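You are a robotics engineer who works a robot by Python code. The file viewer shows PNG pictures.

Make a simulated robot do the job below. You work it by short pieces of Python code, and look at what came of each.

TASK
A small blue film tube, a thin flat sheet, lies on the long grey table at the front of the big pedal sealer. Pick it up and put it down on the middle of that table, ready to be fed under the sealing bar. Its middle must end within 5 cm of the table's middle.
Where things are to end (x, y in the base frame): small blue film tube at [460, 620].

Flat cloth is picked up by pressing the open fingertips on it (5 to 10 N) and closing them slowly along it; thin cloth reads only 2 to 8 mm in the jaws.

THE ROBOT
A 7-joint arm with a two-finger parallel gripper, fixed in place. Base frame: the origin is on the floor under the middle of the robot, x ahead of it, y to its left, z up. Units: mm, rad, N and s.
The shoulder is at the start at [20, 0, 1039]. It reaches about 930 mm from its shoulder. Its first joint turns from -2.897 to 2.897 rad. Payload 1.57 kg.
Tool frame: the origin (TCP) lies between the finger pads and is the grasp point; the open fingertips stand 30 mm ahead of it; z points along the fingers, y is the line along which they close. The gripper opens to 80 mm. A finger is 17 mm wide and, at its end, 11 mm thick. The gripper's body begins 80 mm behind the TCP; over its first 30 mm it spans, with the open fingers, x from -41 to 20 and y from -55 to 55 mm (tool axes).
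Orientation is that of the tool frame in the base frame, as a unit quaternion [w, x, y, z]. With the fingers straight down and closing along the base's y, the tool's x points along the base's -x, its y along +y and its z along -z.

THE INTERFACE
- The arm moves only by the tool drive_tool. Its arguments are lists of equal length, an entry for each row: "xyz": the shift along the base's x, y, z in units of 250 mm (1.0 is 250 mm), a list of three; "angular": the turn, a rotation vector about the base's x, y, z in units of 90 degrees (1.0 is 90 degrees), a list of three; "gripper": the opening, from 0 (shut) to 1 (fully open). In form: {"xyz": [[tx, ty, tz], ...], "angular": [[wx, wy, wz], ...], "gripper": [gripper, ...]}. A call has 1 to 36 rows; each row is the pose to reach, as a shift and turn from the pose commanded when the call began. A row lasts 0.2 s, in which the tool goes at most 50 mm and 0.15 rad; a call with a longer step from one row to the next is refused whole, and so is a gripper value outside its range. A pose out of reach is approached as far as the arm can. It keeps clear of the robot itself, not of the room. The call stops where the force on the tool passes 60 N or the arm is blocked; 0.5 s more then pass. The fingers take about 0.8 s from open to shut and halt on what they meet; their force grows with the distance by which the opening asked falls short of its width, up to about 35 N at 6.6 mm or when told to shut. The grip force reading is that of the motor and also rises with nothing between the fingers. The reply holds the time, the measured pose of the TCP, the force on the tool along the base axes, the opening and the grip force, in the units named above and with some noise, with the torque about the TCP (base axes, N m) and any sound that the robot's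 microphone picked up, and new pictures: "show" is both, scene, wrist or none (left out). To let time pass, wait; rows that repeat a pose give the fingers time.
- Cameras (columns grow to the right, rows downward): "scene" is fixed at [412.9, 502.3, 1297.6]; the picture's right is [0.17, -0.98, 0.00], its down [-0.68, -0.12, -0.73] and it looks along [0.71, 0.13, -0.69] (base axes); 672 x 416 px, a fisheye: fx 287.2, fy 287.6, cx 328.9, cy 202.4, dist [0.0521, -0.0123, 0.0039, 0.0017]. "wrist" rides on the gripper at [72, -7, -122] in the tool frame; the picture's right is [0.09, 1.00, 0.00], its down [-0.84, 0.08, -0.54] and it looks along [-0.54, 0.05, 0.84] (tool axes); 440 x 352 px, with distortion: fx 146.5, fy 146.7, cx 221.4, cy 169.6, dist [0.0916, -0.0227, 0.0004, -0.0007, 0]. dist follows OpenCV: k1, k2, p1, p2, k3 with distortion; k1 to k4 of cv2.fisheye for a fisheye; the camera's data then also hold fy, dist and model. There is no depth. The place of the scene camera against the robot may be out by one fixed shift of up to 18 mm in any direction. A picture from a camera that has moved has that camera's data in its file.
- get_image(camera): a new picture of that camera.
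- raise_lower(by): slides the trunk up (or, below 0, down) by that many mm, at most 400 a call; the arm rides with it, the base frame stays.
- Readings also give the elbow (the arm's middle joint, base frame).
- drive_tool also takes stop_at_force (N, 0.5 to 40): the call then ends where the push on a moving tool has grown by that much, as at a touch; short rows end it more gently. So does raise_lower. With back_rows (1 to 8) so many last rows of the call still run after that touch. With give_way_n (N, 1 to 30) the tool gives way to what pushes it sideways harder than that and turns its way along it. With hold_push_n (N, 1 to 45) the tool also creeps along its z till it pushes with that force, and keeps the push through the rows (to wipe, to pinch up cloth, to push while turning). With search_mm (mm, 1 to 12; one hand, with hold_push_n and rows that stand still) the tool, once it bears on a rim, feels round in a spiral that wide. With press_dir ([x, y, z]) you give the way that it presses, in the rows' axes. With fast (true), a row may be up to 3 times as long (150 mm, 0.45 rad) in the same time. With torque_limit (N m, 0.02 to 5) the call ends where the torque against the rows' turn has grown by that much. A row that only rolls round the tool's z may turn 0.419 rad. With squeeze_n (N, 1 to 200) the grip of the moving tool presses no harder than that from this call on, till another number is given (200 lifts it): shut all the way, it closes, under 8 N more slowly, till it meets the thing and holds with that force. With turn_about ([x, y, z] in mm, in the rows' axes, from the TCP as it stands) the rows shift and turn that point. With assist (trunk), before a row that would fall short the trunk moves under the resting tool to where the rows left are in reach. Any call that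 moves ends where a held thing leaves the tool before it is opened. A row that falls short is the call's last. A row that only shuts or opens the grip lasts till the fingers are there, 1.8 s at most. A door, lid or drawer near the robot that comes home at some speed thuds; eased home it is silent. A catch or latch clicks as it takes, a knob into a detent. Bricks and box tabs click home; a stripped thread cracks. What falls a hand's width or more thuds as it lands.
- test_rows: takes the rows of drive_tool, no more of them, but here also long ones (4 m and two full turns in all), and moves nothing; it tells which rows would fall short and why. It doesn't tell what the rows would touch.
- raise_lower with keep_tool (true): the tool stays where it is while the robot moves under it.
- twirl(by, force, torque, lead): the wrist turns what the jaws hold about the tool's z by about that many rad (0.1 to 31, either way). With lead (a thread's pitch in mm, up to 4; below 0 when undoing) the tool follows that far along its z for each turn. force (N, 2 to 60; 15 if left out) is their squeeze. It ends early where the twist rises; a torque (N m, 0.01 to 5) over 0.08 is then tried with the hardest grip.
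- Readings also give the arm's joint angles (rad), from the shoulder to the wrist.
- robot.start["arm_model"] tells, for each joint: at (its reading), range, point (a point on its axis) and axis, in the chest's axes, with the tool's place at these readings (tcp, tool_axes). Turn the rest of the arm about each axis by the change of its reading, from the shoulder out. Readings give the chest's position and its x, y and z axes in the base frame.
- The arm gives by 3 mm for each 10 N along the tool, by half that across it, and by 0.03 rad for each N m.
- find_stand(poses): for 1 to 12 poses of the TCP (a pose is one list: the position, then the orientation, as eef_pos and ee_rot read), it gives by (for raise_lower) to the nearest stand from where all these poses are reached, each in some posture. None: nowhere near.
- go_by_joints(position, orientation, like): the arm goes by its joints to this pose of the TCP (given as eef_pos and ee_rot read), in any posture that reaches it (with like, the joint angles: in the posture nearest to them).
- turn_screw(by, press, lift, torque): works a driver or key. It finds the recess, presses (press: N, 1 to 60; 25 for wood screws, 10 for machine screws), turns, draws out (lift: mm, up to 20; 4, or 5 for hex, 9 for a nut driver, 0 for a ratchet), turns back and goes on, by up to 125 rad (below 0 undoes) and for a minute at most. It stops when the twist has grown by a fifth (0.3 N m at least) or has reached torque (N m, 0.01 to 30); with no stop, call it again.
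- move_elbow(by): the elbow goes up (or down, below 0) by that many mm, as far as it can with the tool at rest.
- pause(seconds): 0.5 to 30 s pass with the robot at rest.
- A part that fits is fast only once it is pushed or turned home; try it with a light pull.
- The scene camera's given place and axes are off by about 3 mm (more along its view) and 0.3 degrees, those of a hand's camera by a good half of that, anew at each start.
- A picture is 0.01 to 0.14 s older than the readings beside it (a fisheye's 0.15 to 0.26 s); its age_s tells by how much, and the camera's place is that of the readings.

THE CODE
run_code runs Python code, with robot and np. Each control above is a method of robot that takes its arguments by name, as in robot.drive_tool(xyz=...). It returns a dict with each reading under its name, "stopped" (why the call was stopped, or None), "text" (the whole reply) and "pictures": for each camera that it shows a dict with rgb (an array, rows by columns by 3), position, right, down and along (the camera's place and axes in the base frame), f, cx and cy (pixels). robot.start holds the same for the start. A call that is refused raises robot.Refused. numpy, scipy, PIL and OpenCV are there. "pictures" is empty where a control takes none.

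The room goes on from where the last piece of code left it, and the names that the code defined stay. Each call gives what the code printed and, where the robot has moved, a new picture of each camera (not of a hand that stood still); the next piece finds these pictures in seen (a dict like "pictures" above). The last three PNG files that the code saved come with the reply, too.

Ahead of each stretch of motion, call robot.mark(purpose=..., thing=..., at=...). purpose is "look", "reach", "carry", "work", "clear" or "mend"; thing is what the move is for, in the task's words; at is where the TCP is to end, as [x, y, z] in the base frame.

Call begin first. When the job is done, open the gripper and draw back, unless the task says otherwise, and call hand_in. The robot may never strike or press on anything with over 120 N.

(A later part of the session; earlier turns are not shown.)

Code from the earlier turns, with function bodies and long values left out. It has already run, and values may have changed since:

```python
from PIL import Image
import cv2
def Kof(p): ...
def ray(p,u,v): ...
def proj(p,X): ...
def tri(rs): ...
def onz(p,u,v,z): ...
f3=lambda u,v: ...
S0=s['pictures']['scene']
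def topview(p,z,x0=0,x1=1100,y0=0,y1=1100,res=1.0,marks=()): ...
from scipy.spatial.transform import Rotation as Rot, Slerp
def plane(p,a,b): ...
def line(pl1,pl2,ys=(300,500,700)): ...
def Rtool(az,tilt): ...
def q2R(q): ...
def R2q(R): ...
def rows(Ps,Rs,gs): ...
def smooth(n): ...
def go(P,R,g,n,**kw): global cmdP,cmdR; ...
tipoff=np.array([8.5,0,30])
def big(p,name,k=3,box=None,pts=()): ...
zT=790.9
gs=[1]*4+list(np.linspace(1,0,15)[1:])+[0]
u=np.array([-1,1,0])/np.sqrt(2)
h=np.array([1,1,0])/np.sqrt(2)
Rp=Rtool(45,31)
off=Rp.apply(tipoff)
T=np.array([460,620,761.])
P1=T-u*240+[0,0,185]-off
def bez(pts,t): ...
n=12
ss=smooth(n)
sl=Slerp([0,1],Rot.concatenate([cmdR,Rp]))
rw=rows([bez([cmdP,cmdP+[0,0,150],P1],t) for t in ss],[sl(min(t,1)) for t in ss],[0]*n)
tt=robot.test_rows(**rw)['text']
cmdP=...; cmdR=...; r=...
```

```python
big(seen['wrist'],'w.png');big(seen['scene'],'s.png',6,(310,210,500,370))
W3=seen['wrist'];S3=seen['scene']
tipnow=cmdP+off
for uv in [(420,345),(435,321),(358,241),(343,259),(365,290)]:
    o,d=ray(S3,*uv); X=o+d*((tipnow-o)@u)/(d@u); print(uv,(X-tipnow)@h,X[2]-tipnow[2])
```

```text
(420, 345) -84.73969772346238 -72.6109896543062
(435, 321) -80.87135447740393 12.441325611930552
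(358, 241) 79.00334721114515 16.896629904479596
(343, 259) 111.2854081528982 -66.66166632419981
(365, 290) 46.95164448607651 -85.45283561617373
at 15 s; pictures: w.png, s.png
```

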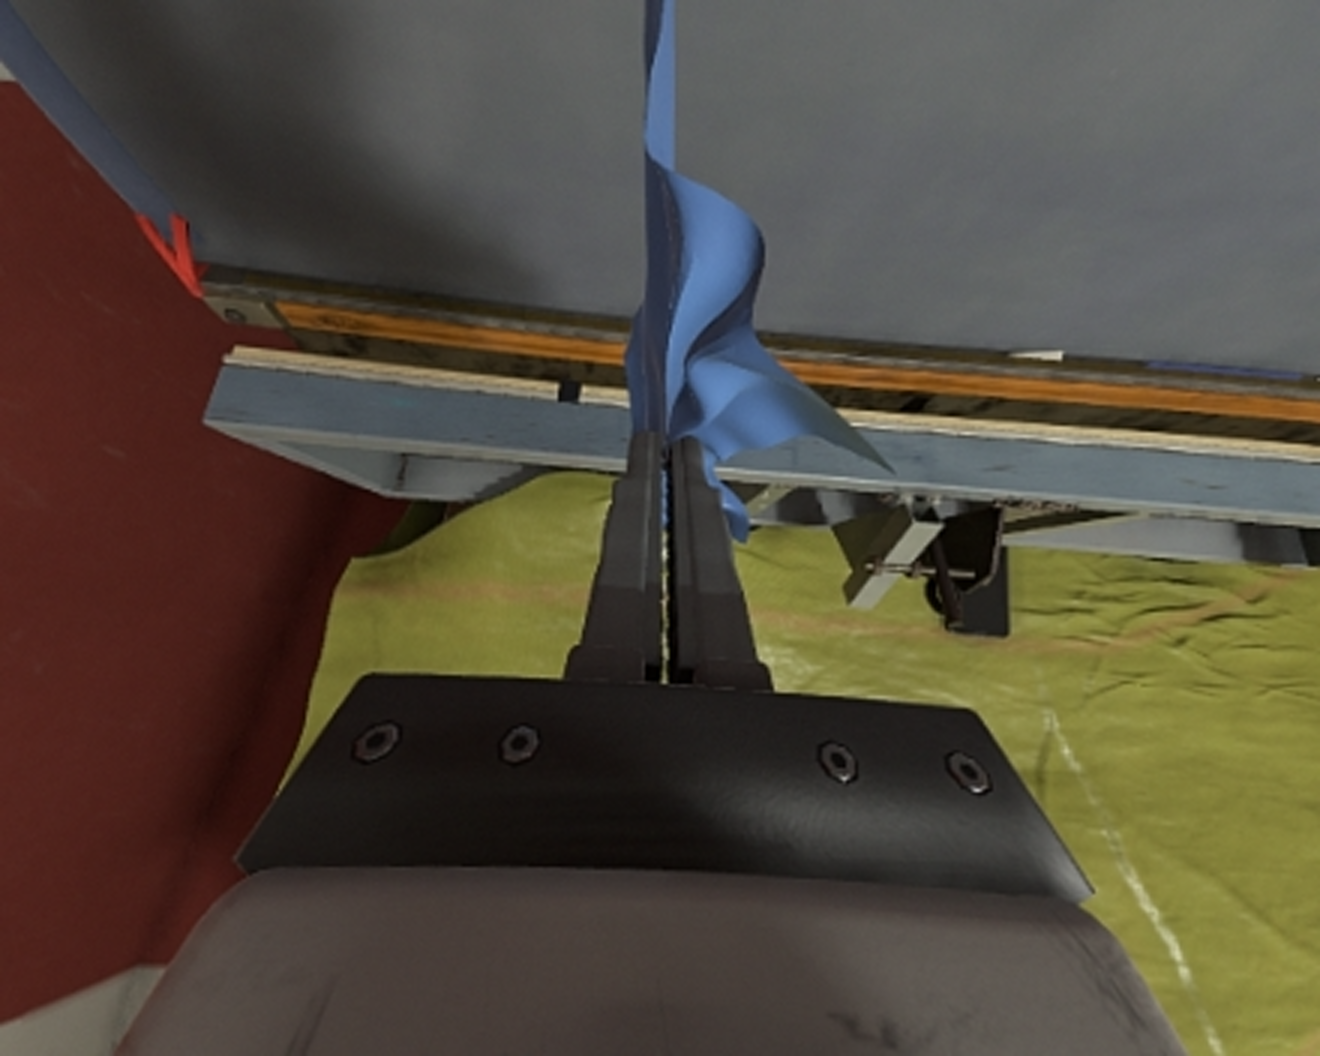

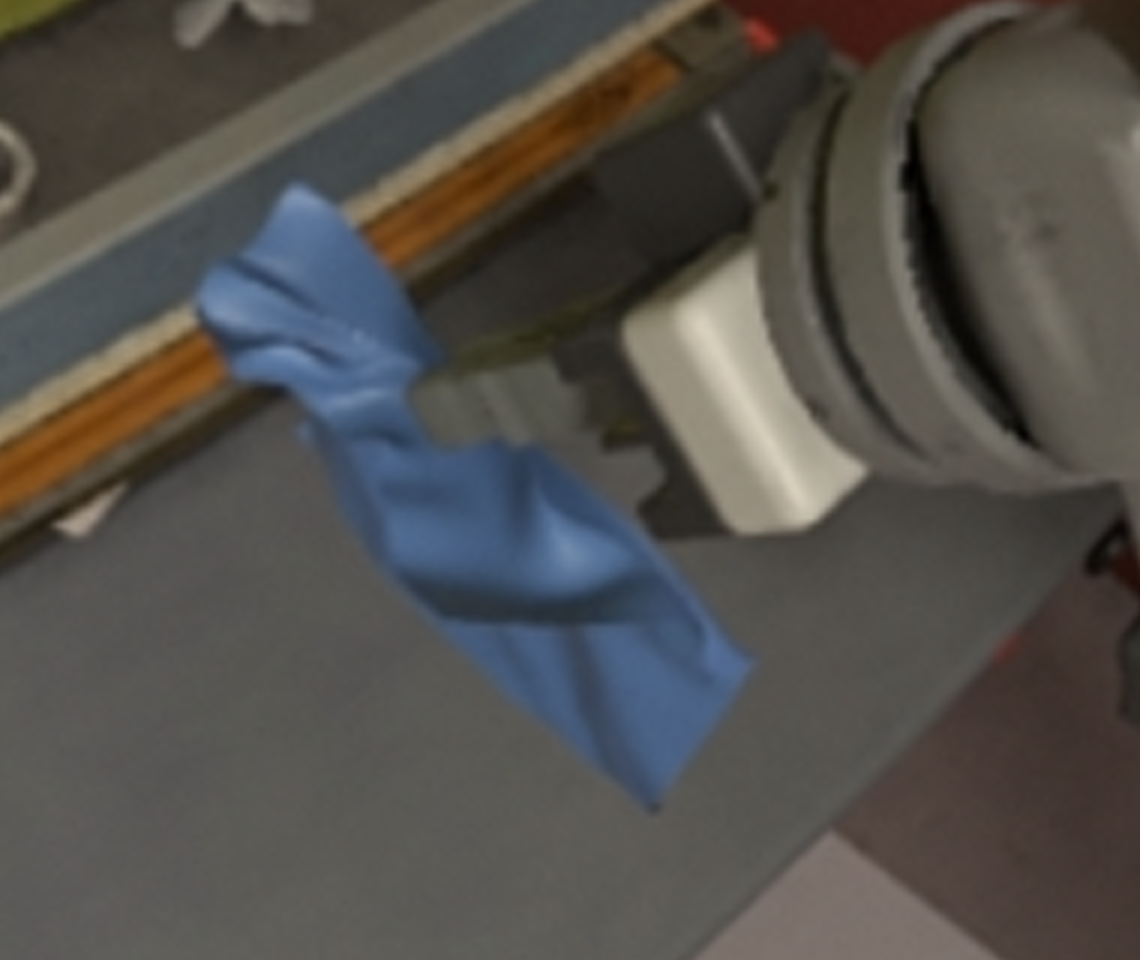

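```python
Pend=T+u*47+h*5-off; Pend[2]=zT
robot.mark(purpose='carry',thing='small blue film tube',at=Pend.tolist())
r=go(Pend+[0,0,6],Rp,0,18)
```

```text
time_s: 18.9
eef_pos: [424.9, 650.9, 794.5]
ee_rot: [0.248, -0.37, 0.889, 0.104]
force: [-0.9, 0.0, 0.8]
ft_torque: [0.03, -0.01, 0.0]
width: 1.7
grasp_force: 34.2
joint angles: [-1.101, 1.197, -0.106, 0.939, -0.119, 0.487, 0.389]
elbow: [181.0, 307.3, 1137.1]
joints allow a turn about the tool's z of: [3.142, -3.84]
trunk travel left (down, up): [-219.0, 261.0]
chest position: [-0.4, -0.4, 1038.3]
chest axes: [[1.0, 0.0, 0.0], [0.0, 1.0, 0.0], [0.0, 0.0, 1.0]]
at 19 s; pictures: scene, wrist
```

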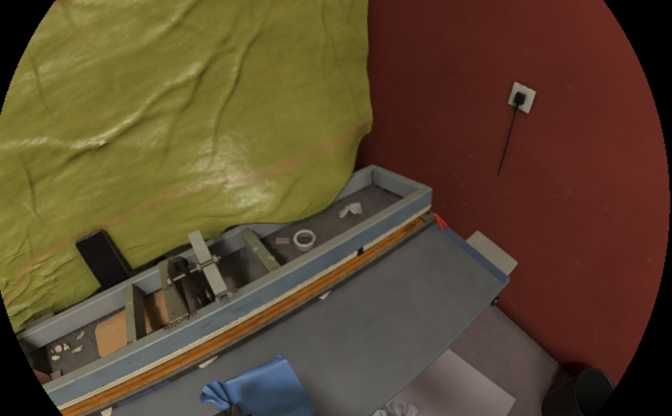

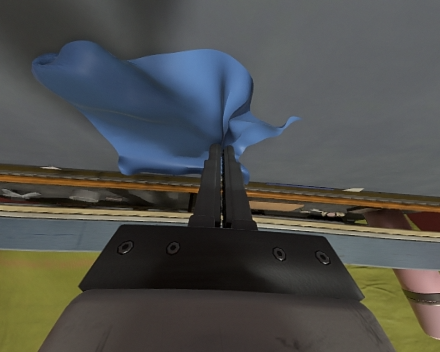

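```python
big(seen['wrist'],'w.png',4,(0,0,340,240));big(seen['scene'],'s.png',7,(170,320,350,416))
Image.fromarray(topview(seen['scene'],761,250,700,400,850,0.5,marks=[T,cmdP+off])).save('tS.png')
```

```text
at 19 s; pictures: w.png, s.png, tS.png
```

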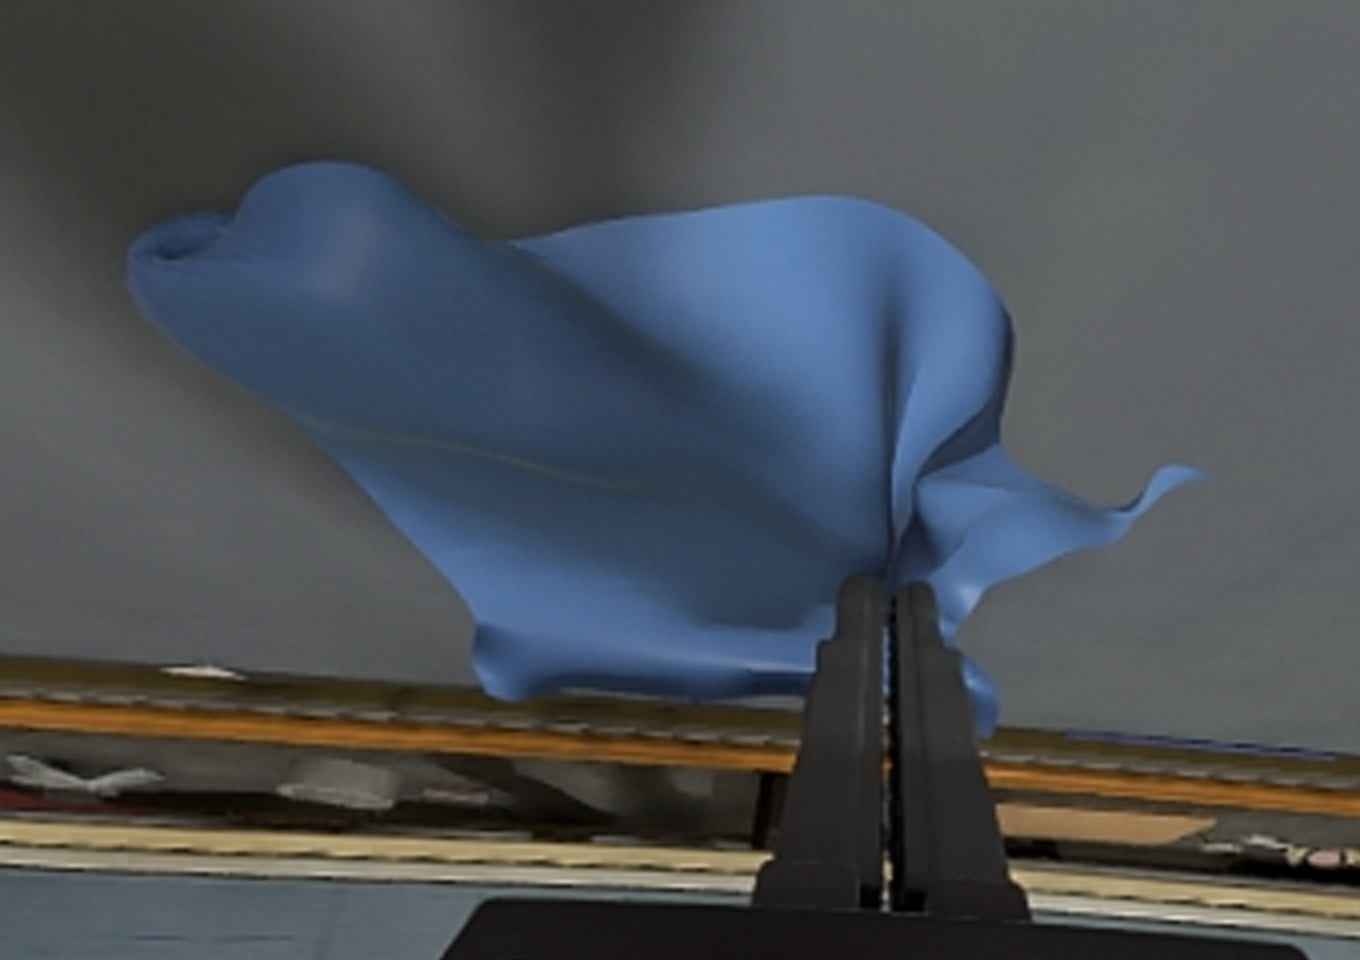

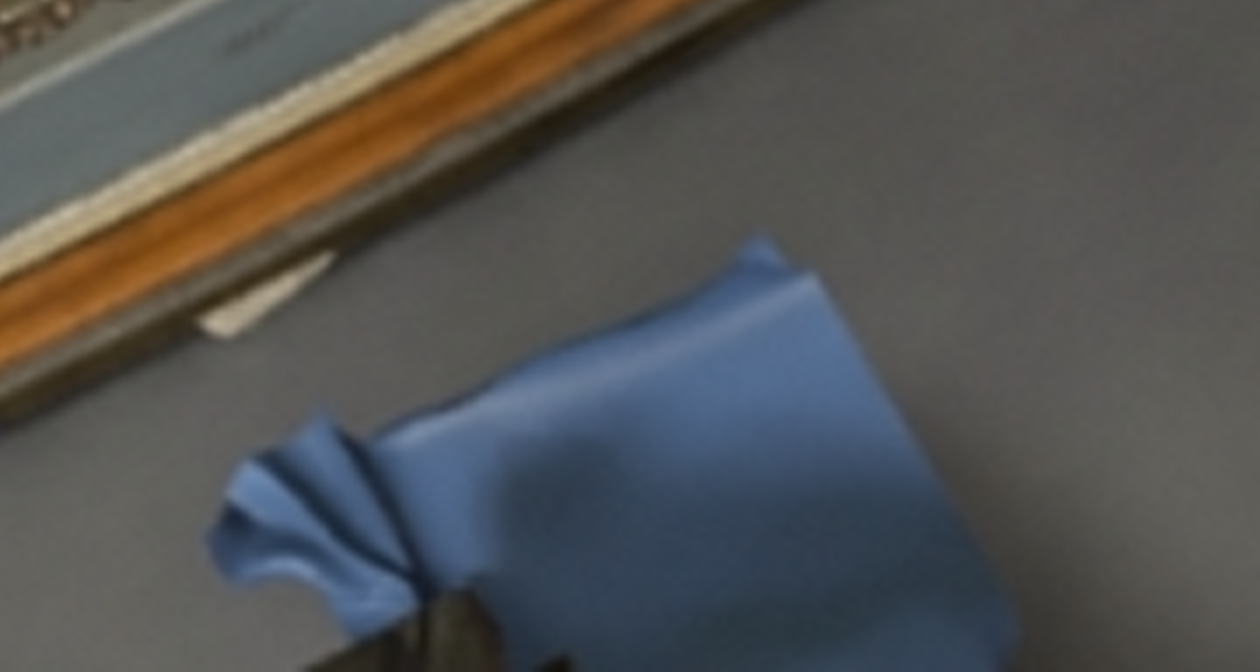

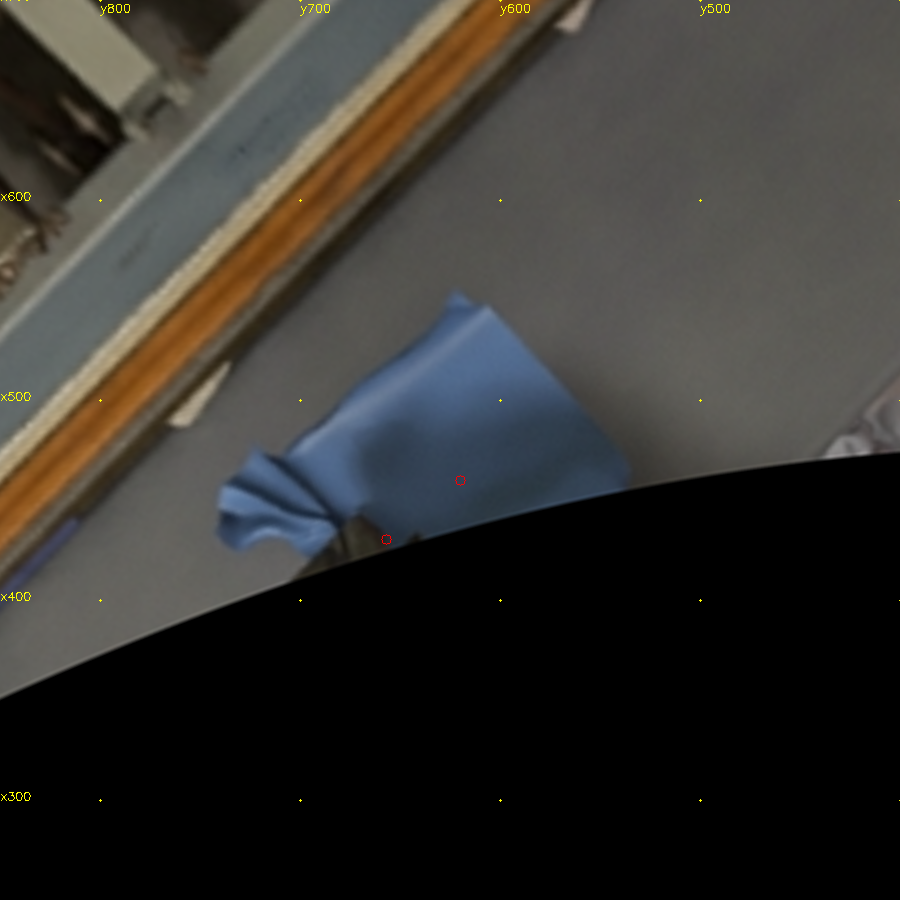

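```python
gs=[0]*3+list(np.linspace(0,1,11)[1:])
n=len(gs)
dz=[2,3.5]+[4]*(n-2)
r=robot.drive_tool(xyz=[[0,0,-d/250] for d in dz],angular=[[0,0,0]]*n,gripper=[float(g) for g in gs],hold_push_n=2.5,press_dir=[0,0,-1])
print(r['text'])
```

```text
time_s: 33.4
eef_pos: [424.7, 651.1, 790.3]
ee_rot: [0.246, -0.372, 0.889, 0.103]
force: [0.4, -1.5, 2.5]
mean force: [0.05, -0.02, 2.56]
ft_torque: [0.04, -0.04, 0.01]
width: 79.6
grasp_force: 0.0
joint angles: [-1.1, 1.204, -0.103, 0.93, -0.117, 0.492, 0.386]
elbow: [181.5, 308.9, 1136.9]
joints allow a turn about the tool's z of: [3.142, -3.84]
trunk travel left (down, up): [-219.0, 261.0]
chest position: [-0.5, -0.5, 1038.3]
chest axes: [[1.0, 0.0, 0.0001], [0.0, 1.0, 0.0002], [-0.0001, -0.0002, 1.0]]
at 34 s; pictures: scene, wrist
```

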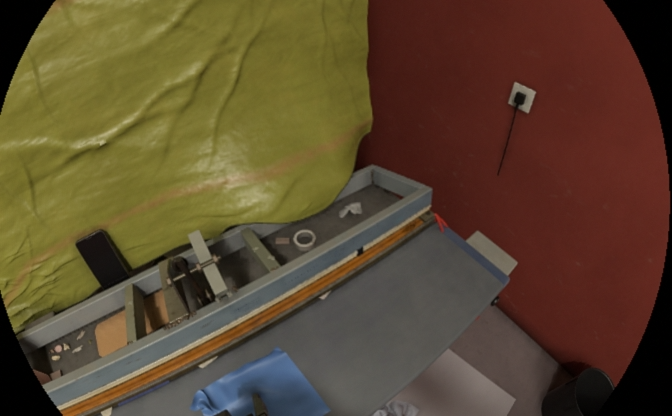

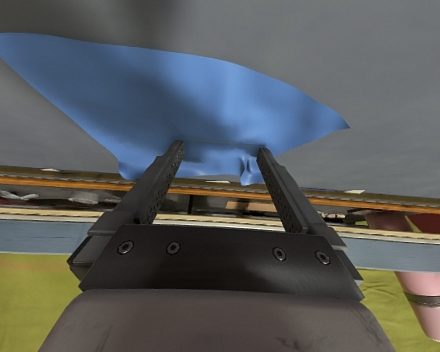

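```python
cmdP=np.array(r['eef_pos'])
P2=cmdP+[0,0,140]-h*50
robot.mark(purpose='clear',thing='small blue film tube',at=P2.tolist())
n=8; ss=smooth(n)
r=robot.drive_tool(**rows([bez([cmdP,cmdP+[0,0,70],P2],t) for t in ss],[Rp]*n,[1]*n));cmdP=P2
print(r['text'])
W5=robot.get_image(camera='wrist')['pictures']['wrist'];S5=robot.get_image(camera='scene')['pictures']['scene']
big(W5,'w.png',5,(100,0,340,200))
Image.fromarray(topview(S5,761,250,700,400,850,0.5,marks=[T])).save('tS.png')
Image.fromarray(topview(W5,761,250,700,400,850,0.5,marks=[T])).save('tW.png')
```

```text
time_s: 35.7
eef_pos: [389.0, 616.1, 929.7]
ee_rot: [0.246, -0.371, 0.889, 0.104]
force: [0.6, 0.1, 0.4]
ft_torque: [0.0, 0.03, 0.02]
width: 79.7
grasp_force: 0.1
joint angles: [-1.138, 0.841, -0.11, 1.223, -0.127, 0.564, 0.386]
elbow: [148.5, 261.5, 1252.8]
joints allow a turn about the tool's z of: [3.316, -3.84]
trunk travel left (down, up): [-219.0, 261.0]
chest position: [-0.5, -0.4, 1038.3]
chest axes: [[1.0, 0.0, 0.0001], [0.0, 1.0, 0.0001], [-0.0001, -0.0001, 1.0]]
at 36 s; pictures: scene, wrist, w.png, tS.png, tW.png
```

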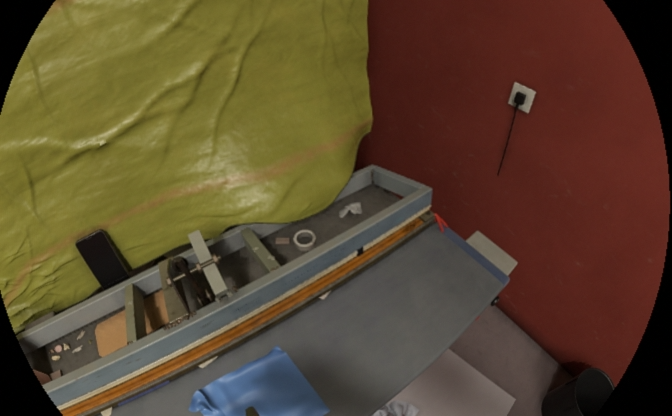

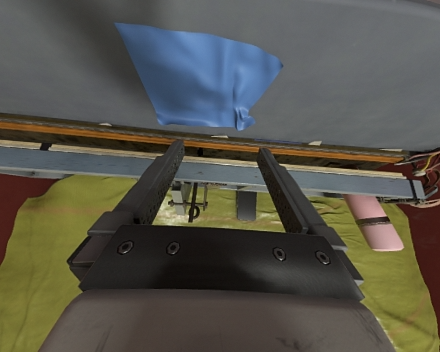

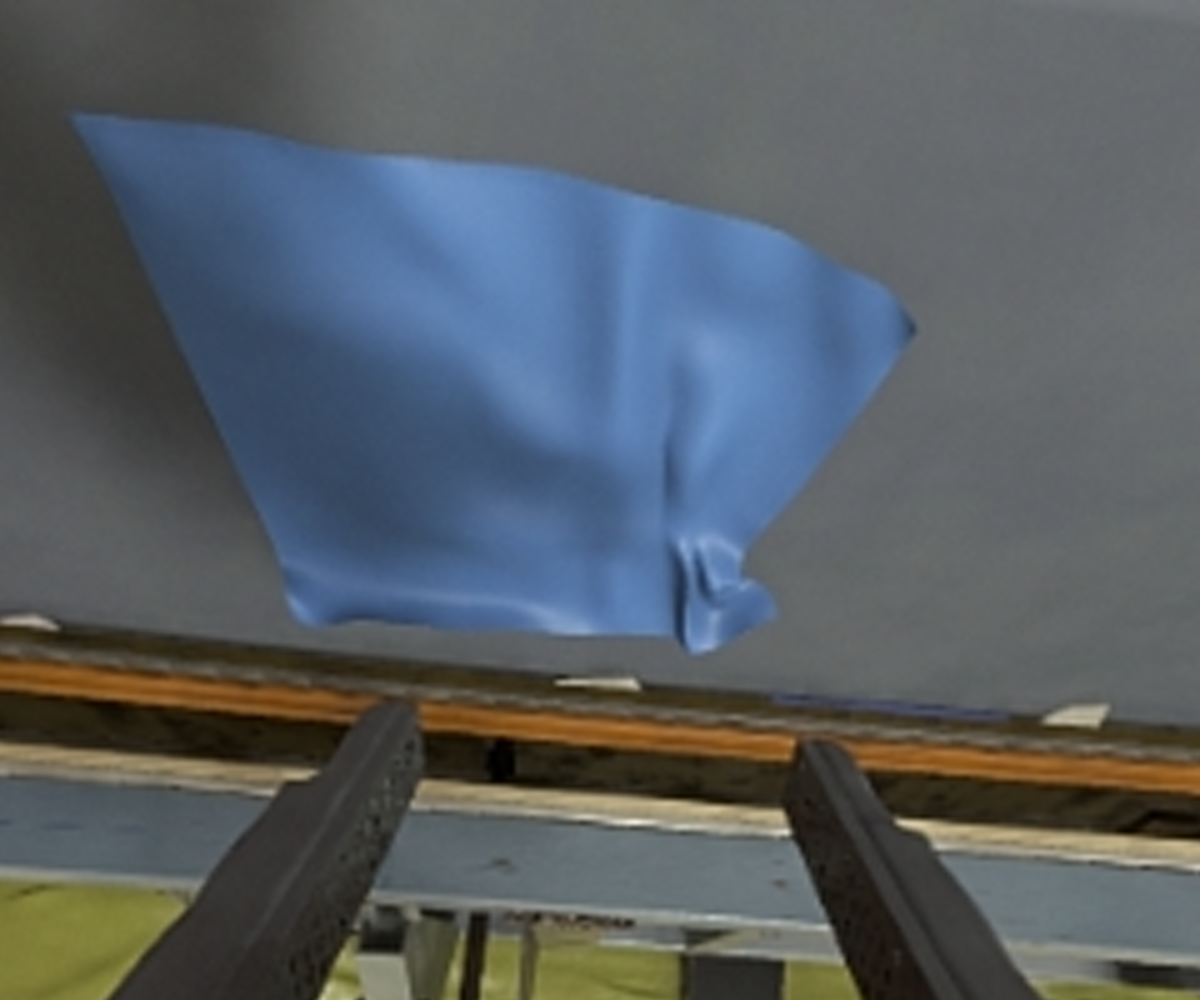

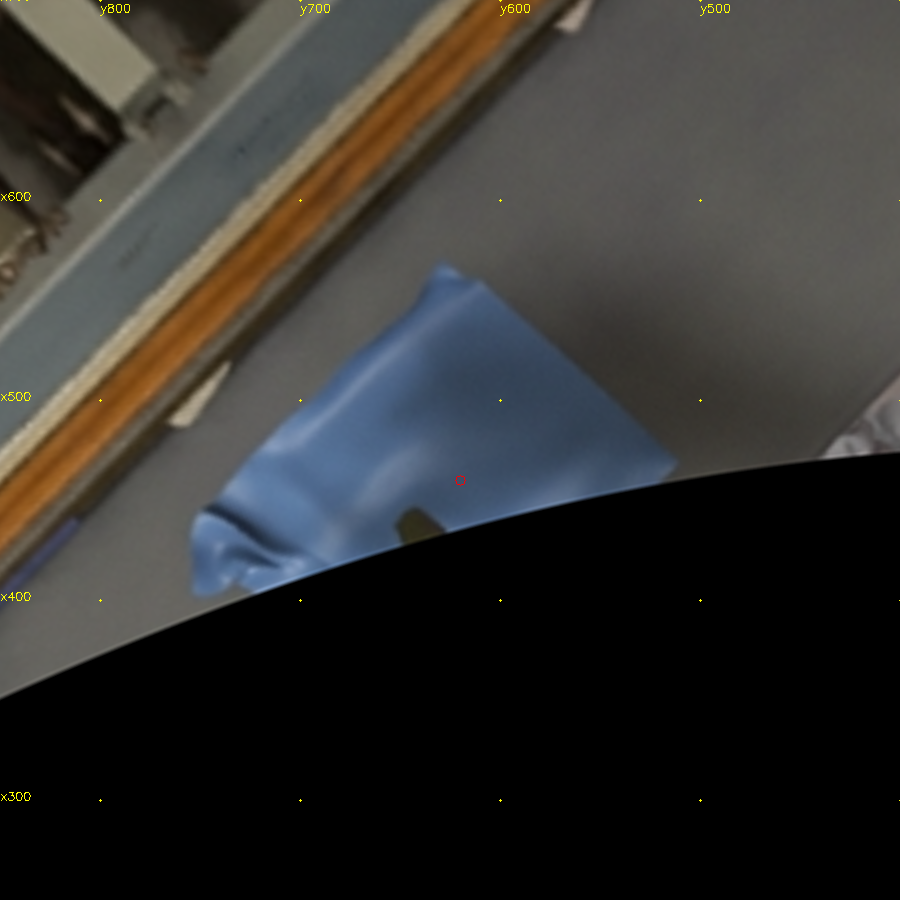

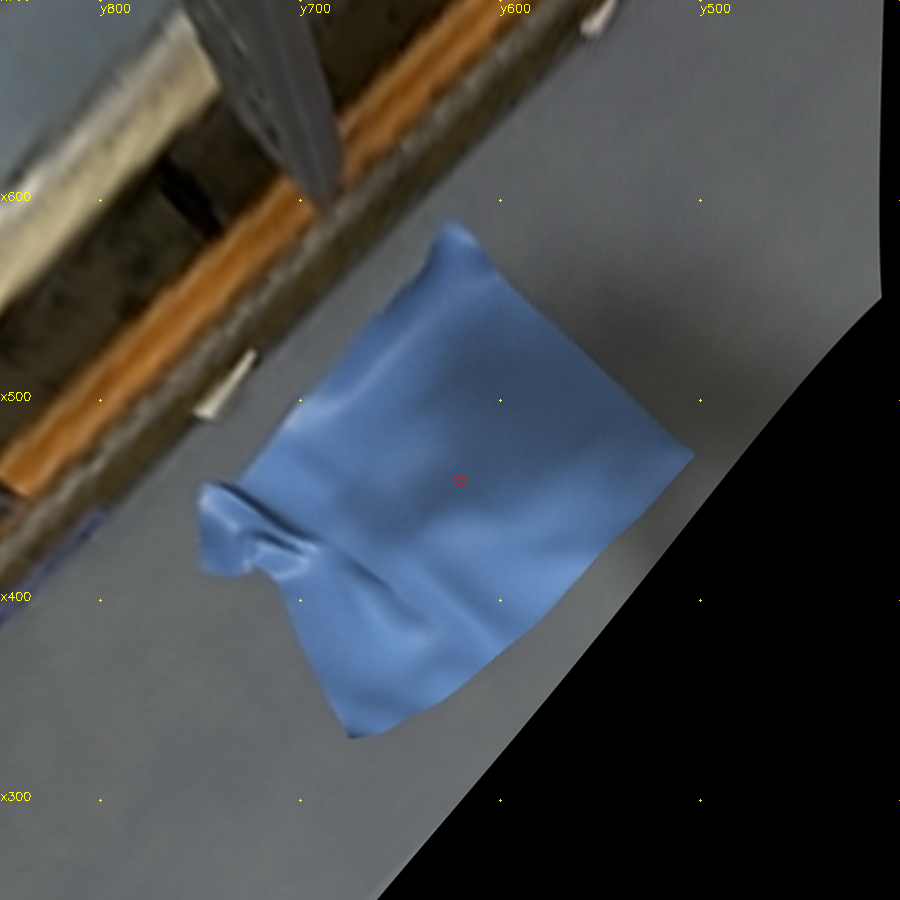

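```python
W6=robot.get_image(camera='wrist')['pictures']['wrist']
def meas(p,x0,x1,y0,y1):
    im=topview(p,761,x0,x1,y0,y1,0.5).astype(int)
    m=((im[...,2]-im[...,0])>20).astype(np.uint8)
    m=cv2.morphologyEx(m,cv2.MORPH_CLOSE,np.ones((5,5),np.uint8))
    n,l,st,c=cv2.connectedComponentsWithStats(m); i=1+np.argmax(st[1:,4])
    return x1-c[i][1]*.5,y1-c[i][0]*.5,st[i,4]*.25
print(meas(W6,250,700,400,850),meas(W5,250,700,400,850),meas(S0,550,1000,100,550))
for a,b in [((445,748),(458,745)),((567,628),(588,623)),((468,511),(472,504))]:
    print(tri([ray(S5,*proj(S5,[*a,761])[0]),ray(W5,*proj(W5,[*b,761])[0])]))
d=np.abs(S5['rgb'].astype(int)-S0['rgb'].astype(int)).sum(2)
Image.fromarray(np.clip(d*2,0,255).astype(np.uint8)).resize((1344,832)).save('diff.png')
```

```text
(np.float64(455.4836568798486), np.float64(632.582702943469), np.float64(33676.25)) (np.float64(455.54941415068504), np.float64(632.6546708807355), np.float64(33775.75)) (np.float64(767.2923967533212), np.float64(326.3674947541714), np.float64(37053.25))
(array([447.1, 737.3, 774.8]), [np.float64(5.023687646495196), np.float64(5.023687646495053)])
(array([561.2, 618.2, 783.6]), [np.float64(4.491544052213959), np.float64(4.491544052214111)])
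(array([466.6, 507.8, 769.5]), [np.float64(3.123014841594094), np.float64(3.123014841594082)])
at 36 s; pictures: diff.png
```

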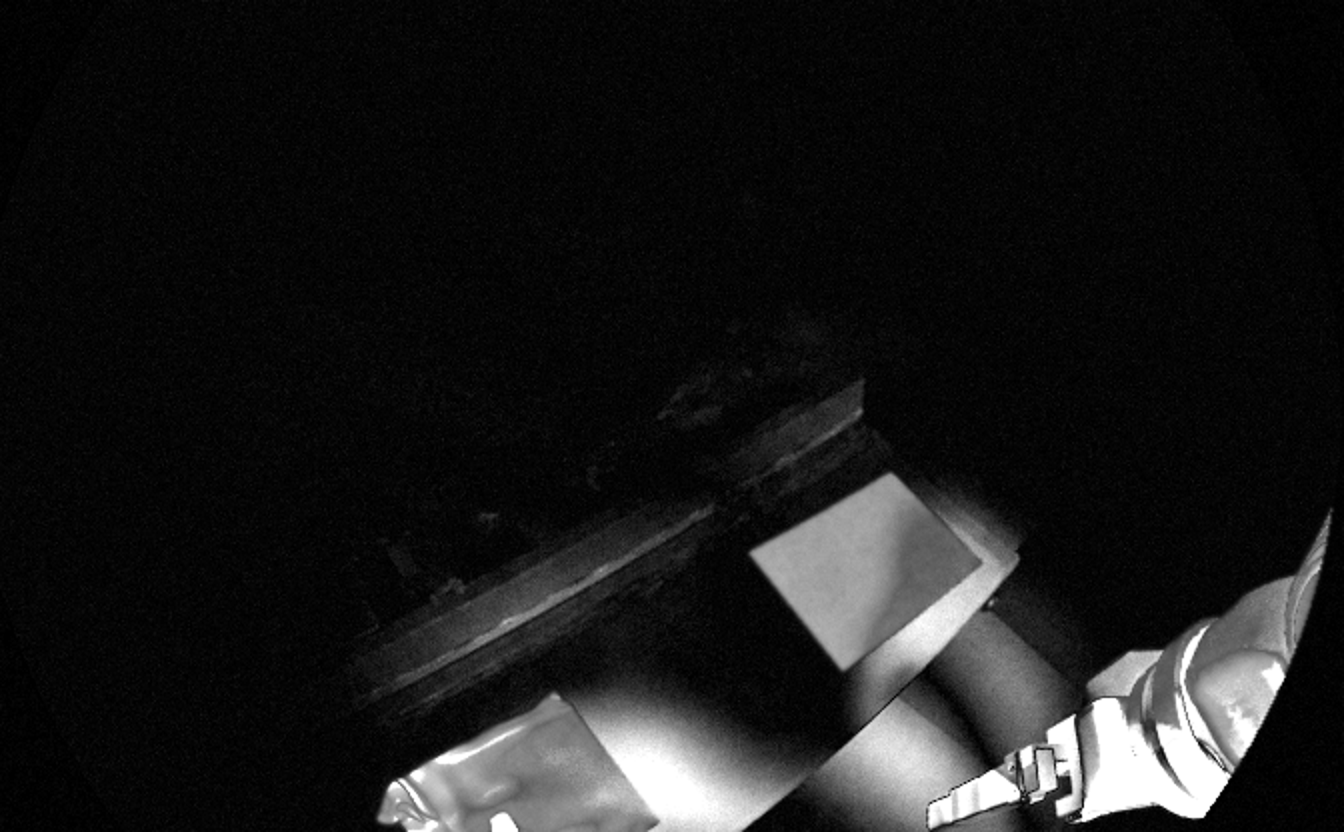

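Request:
hand_in()

```text
Handed in.
```

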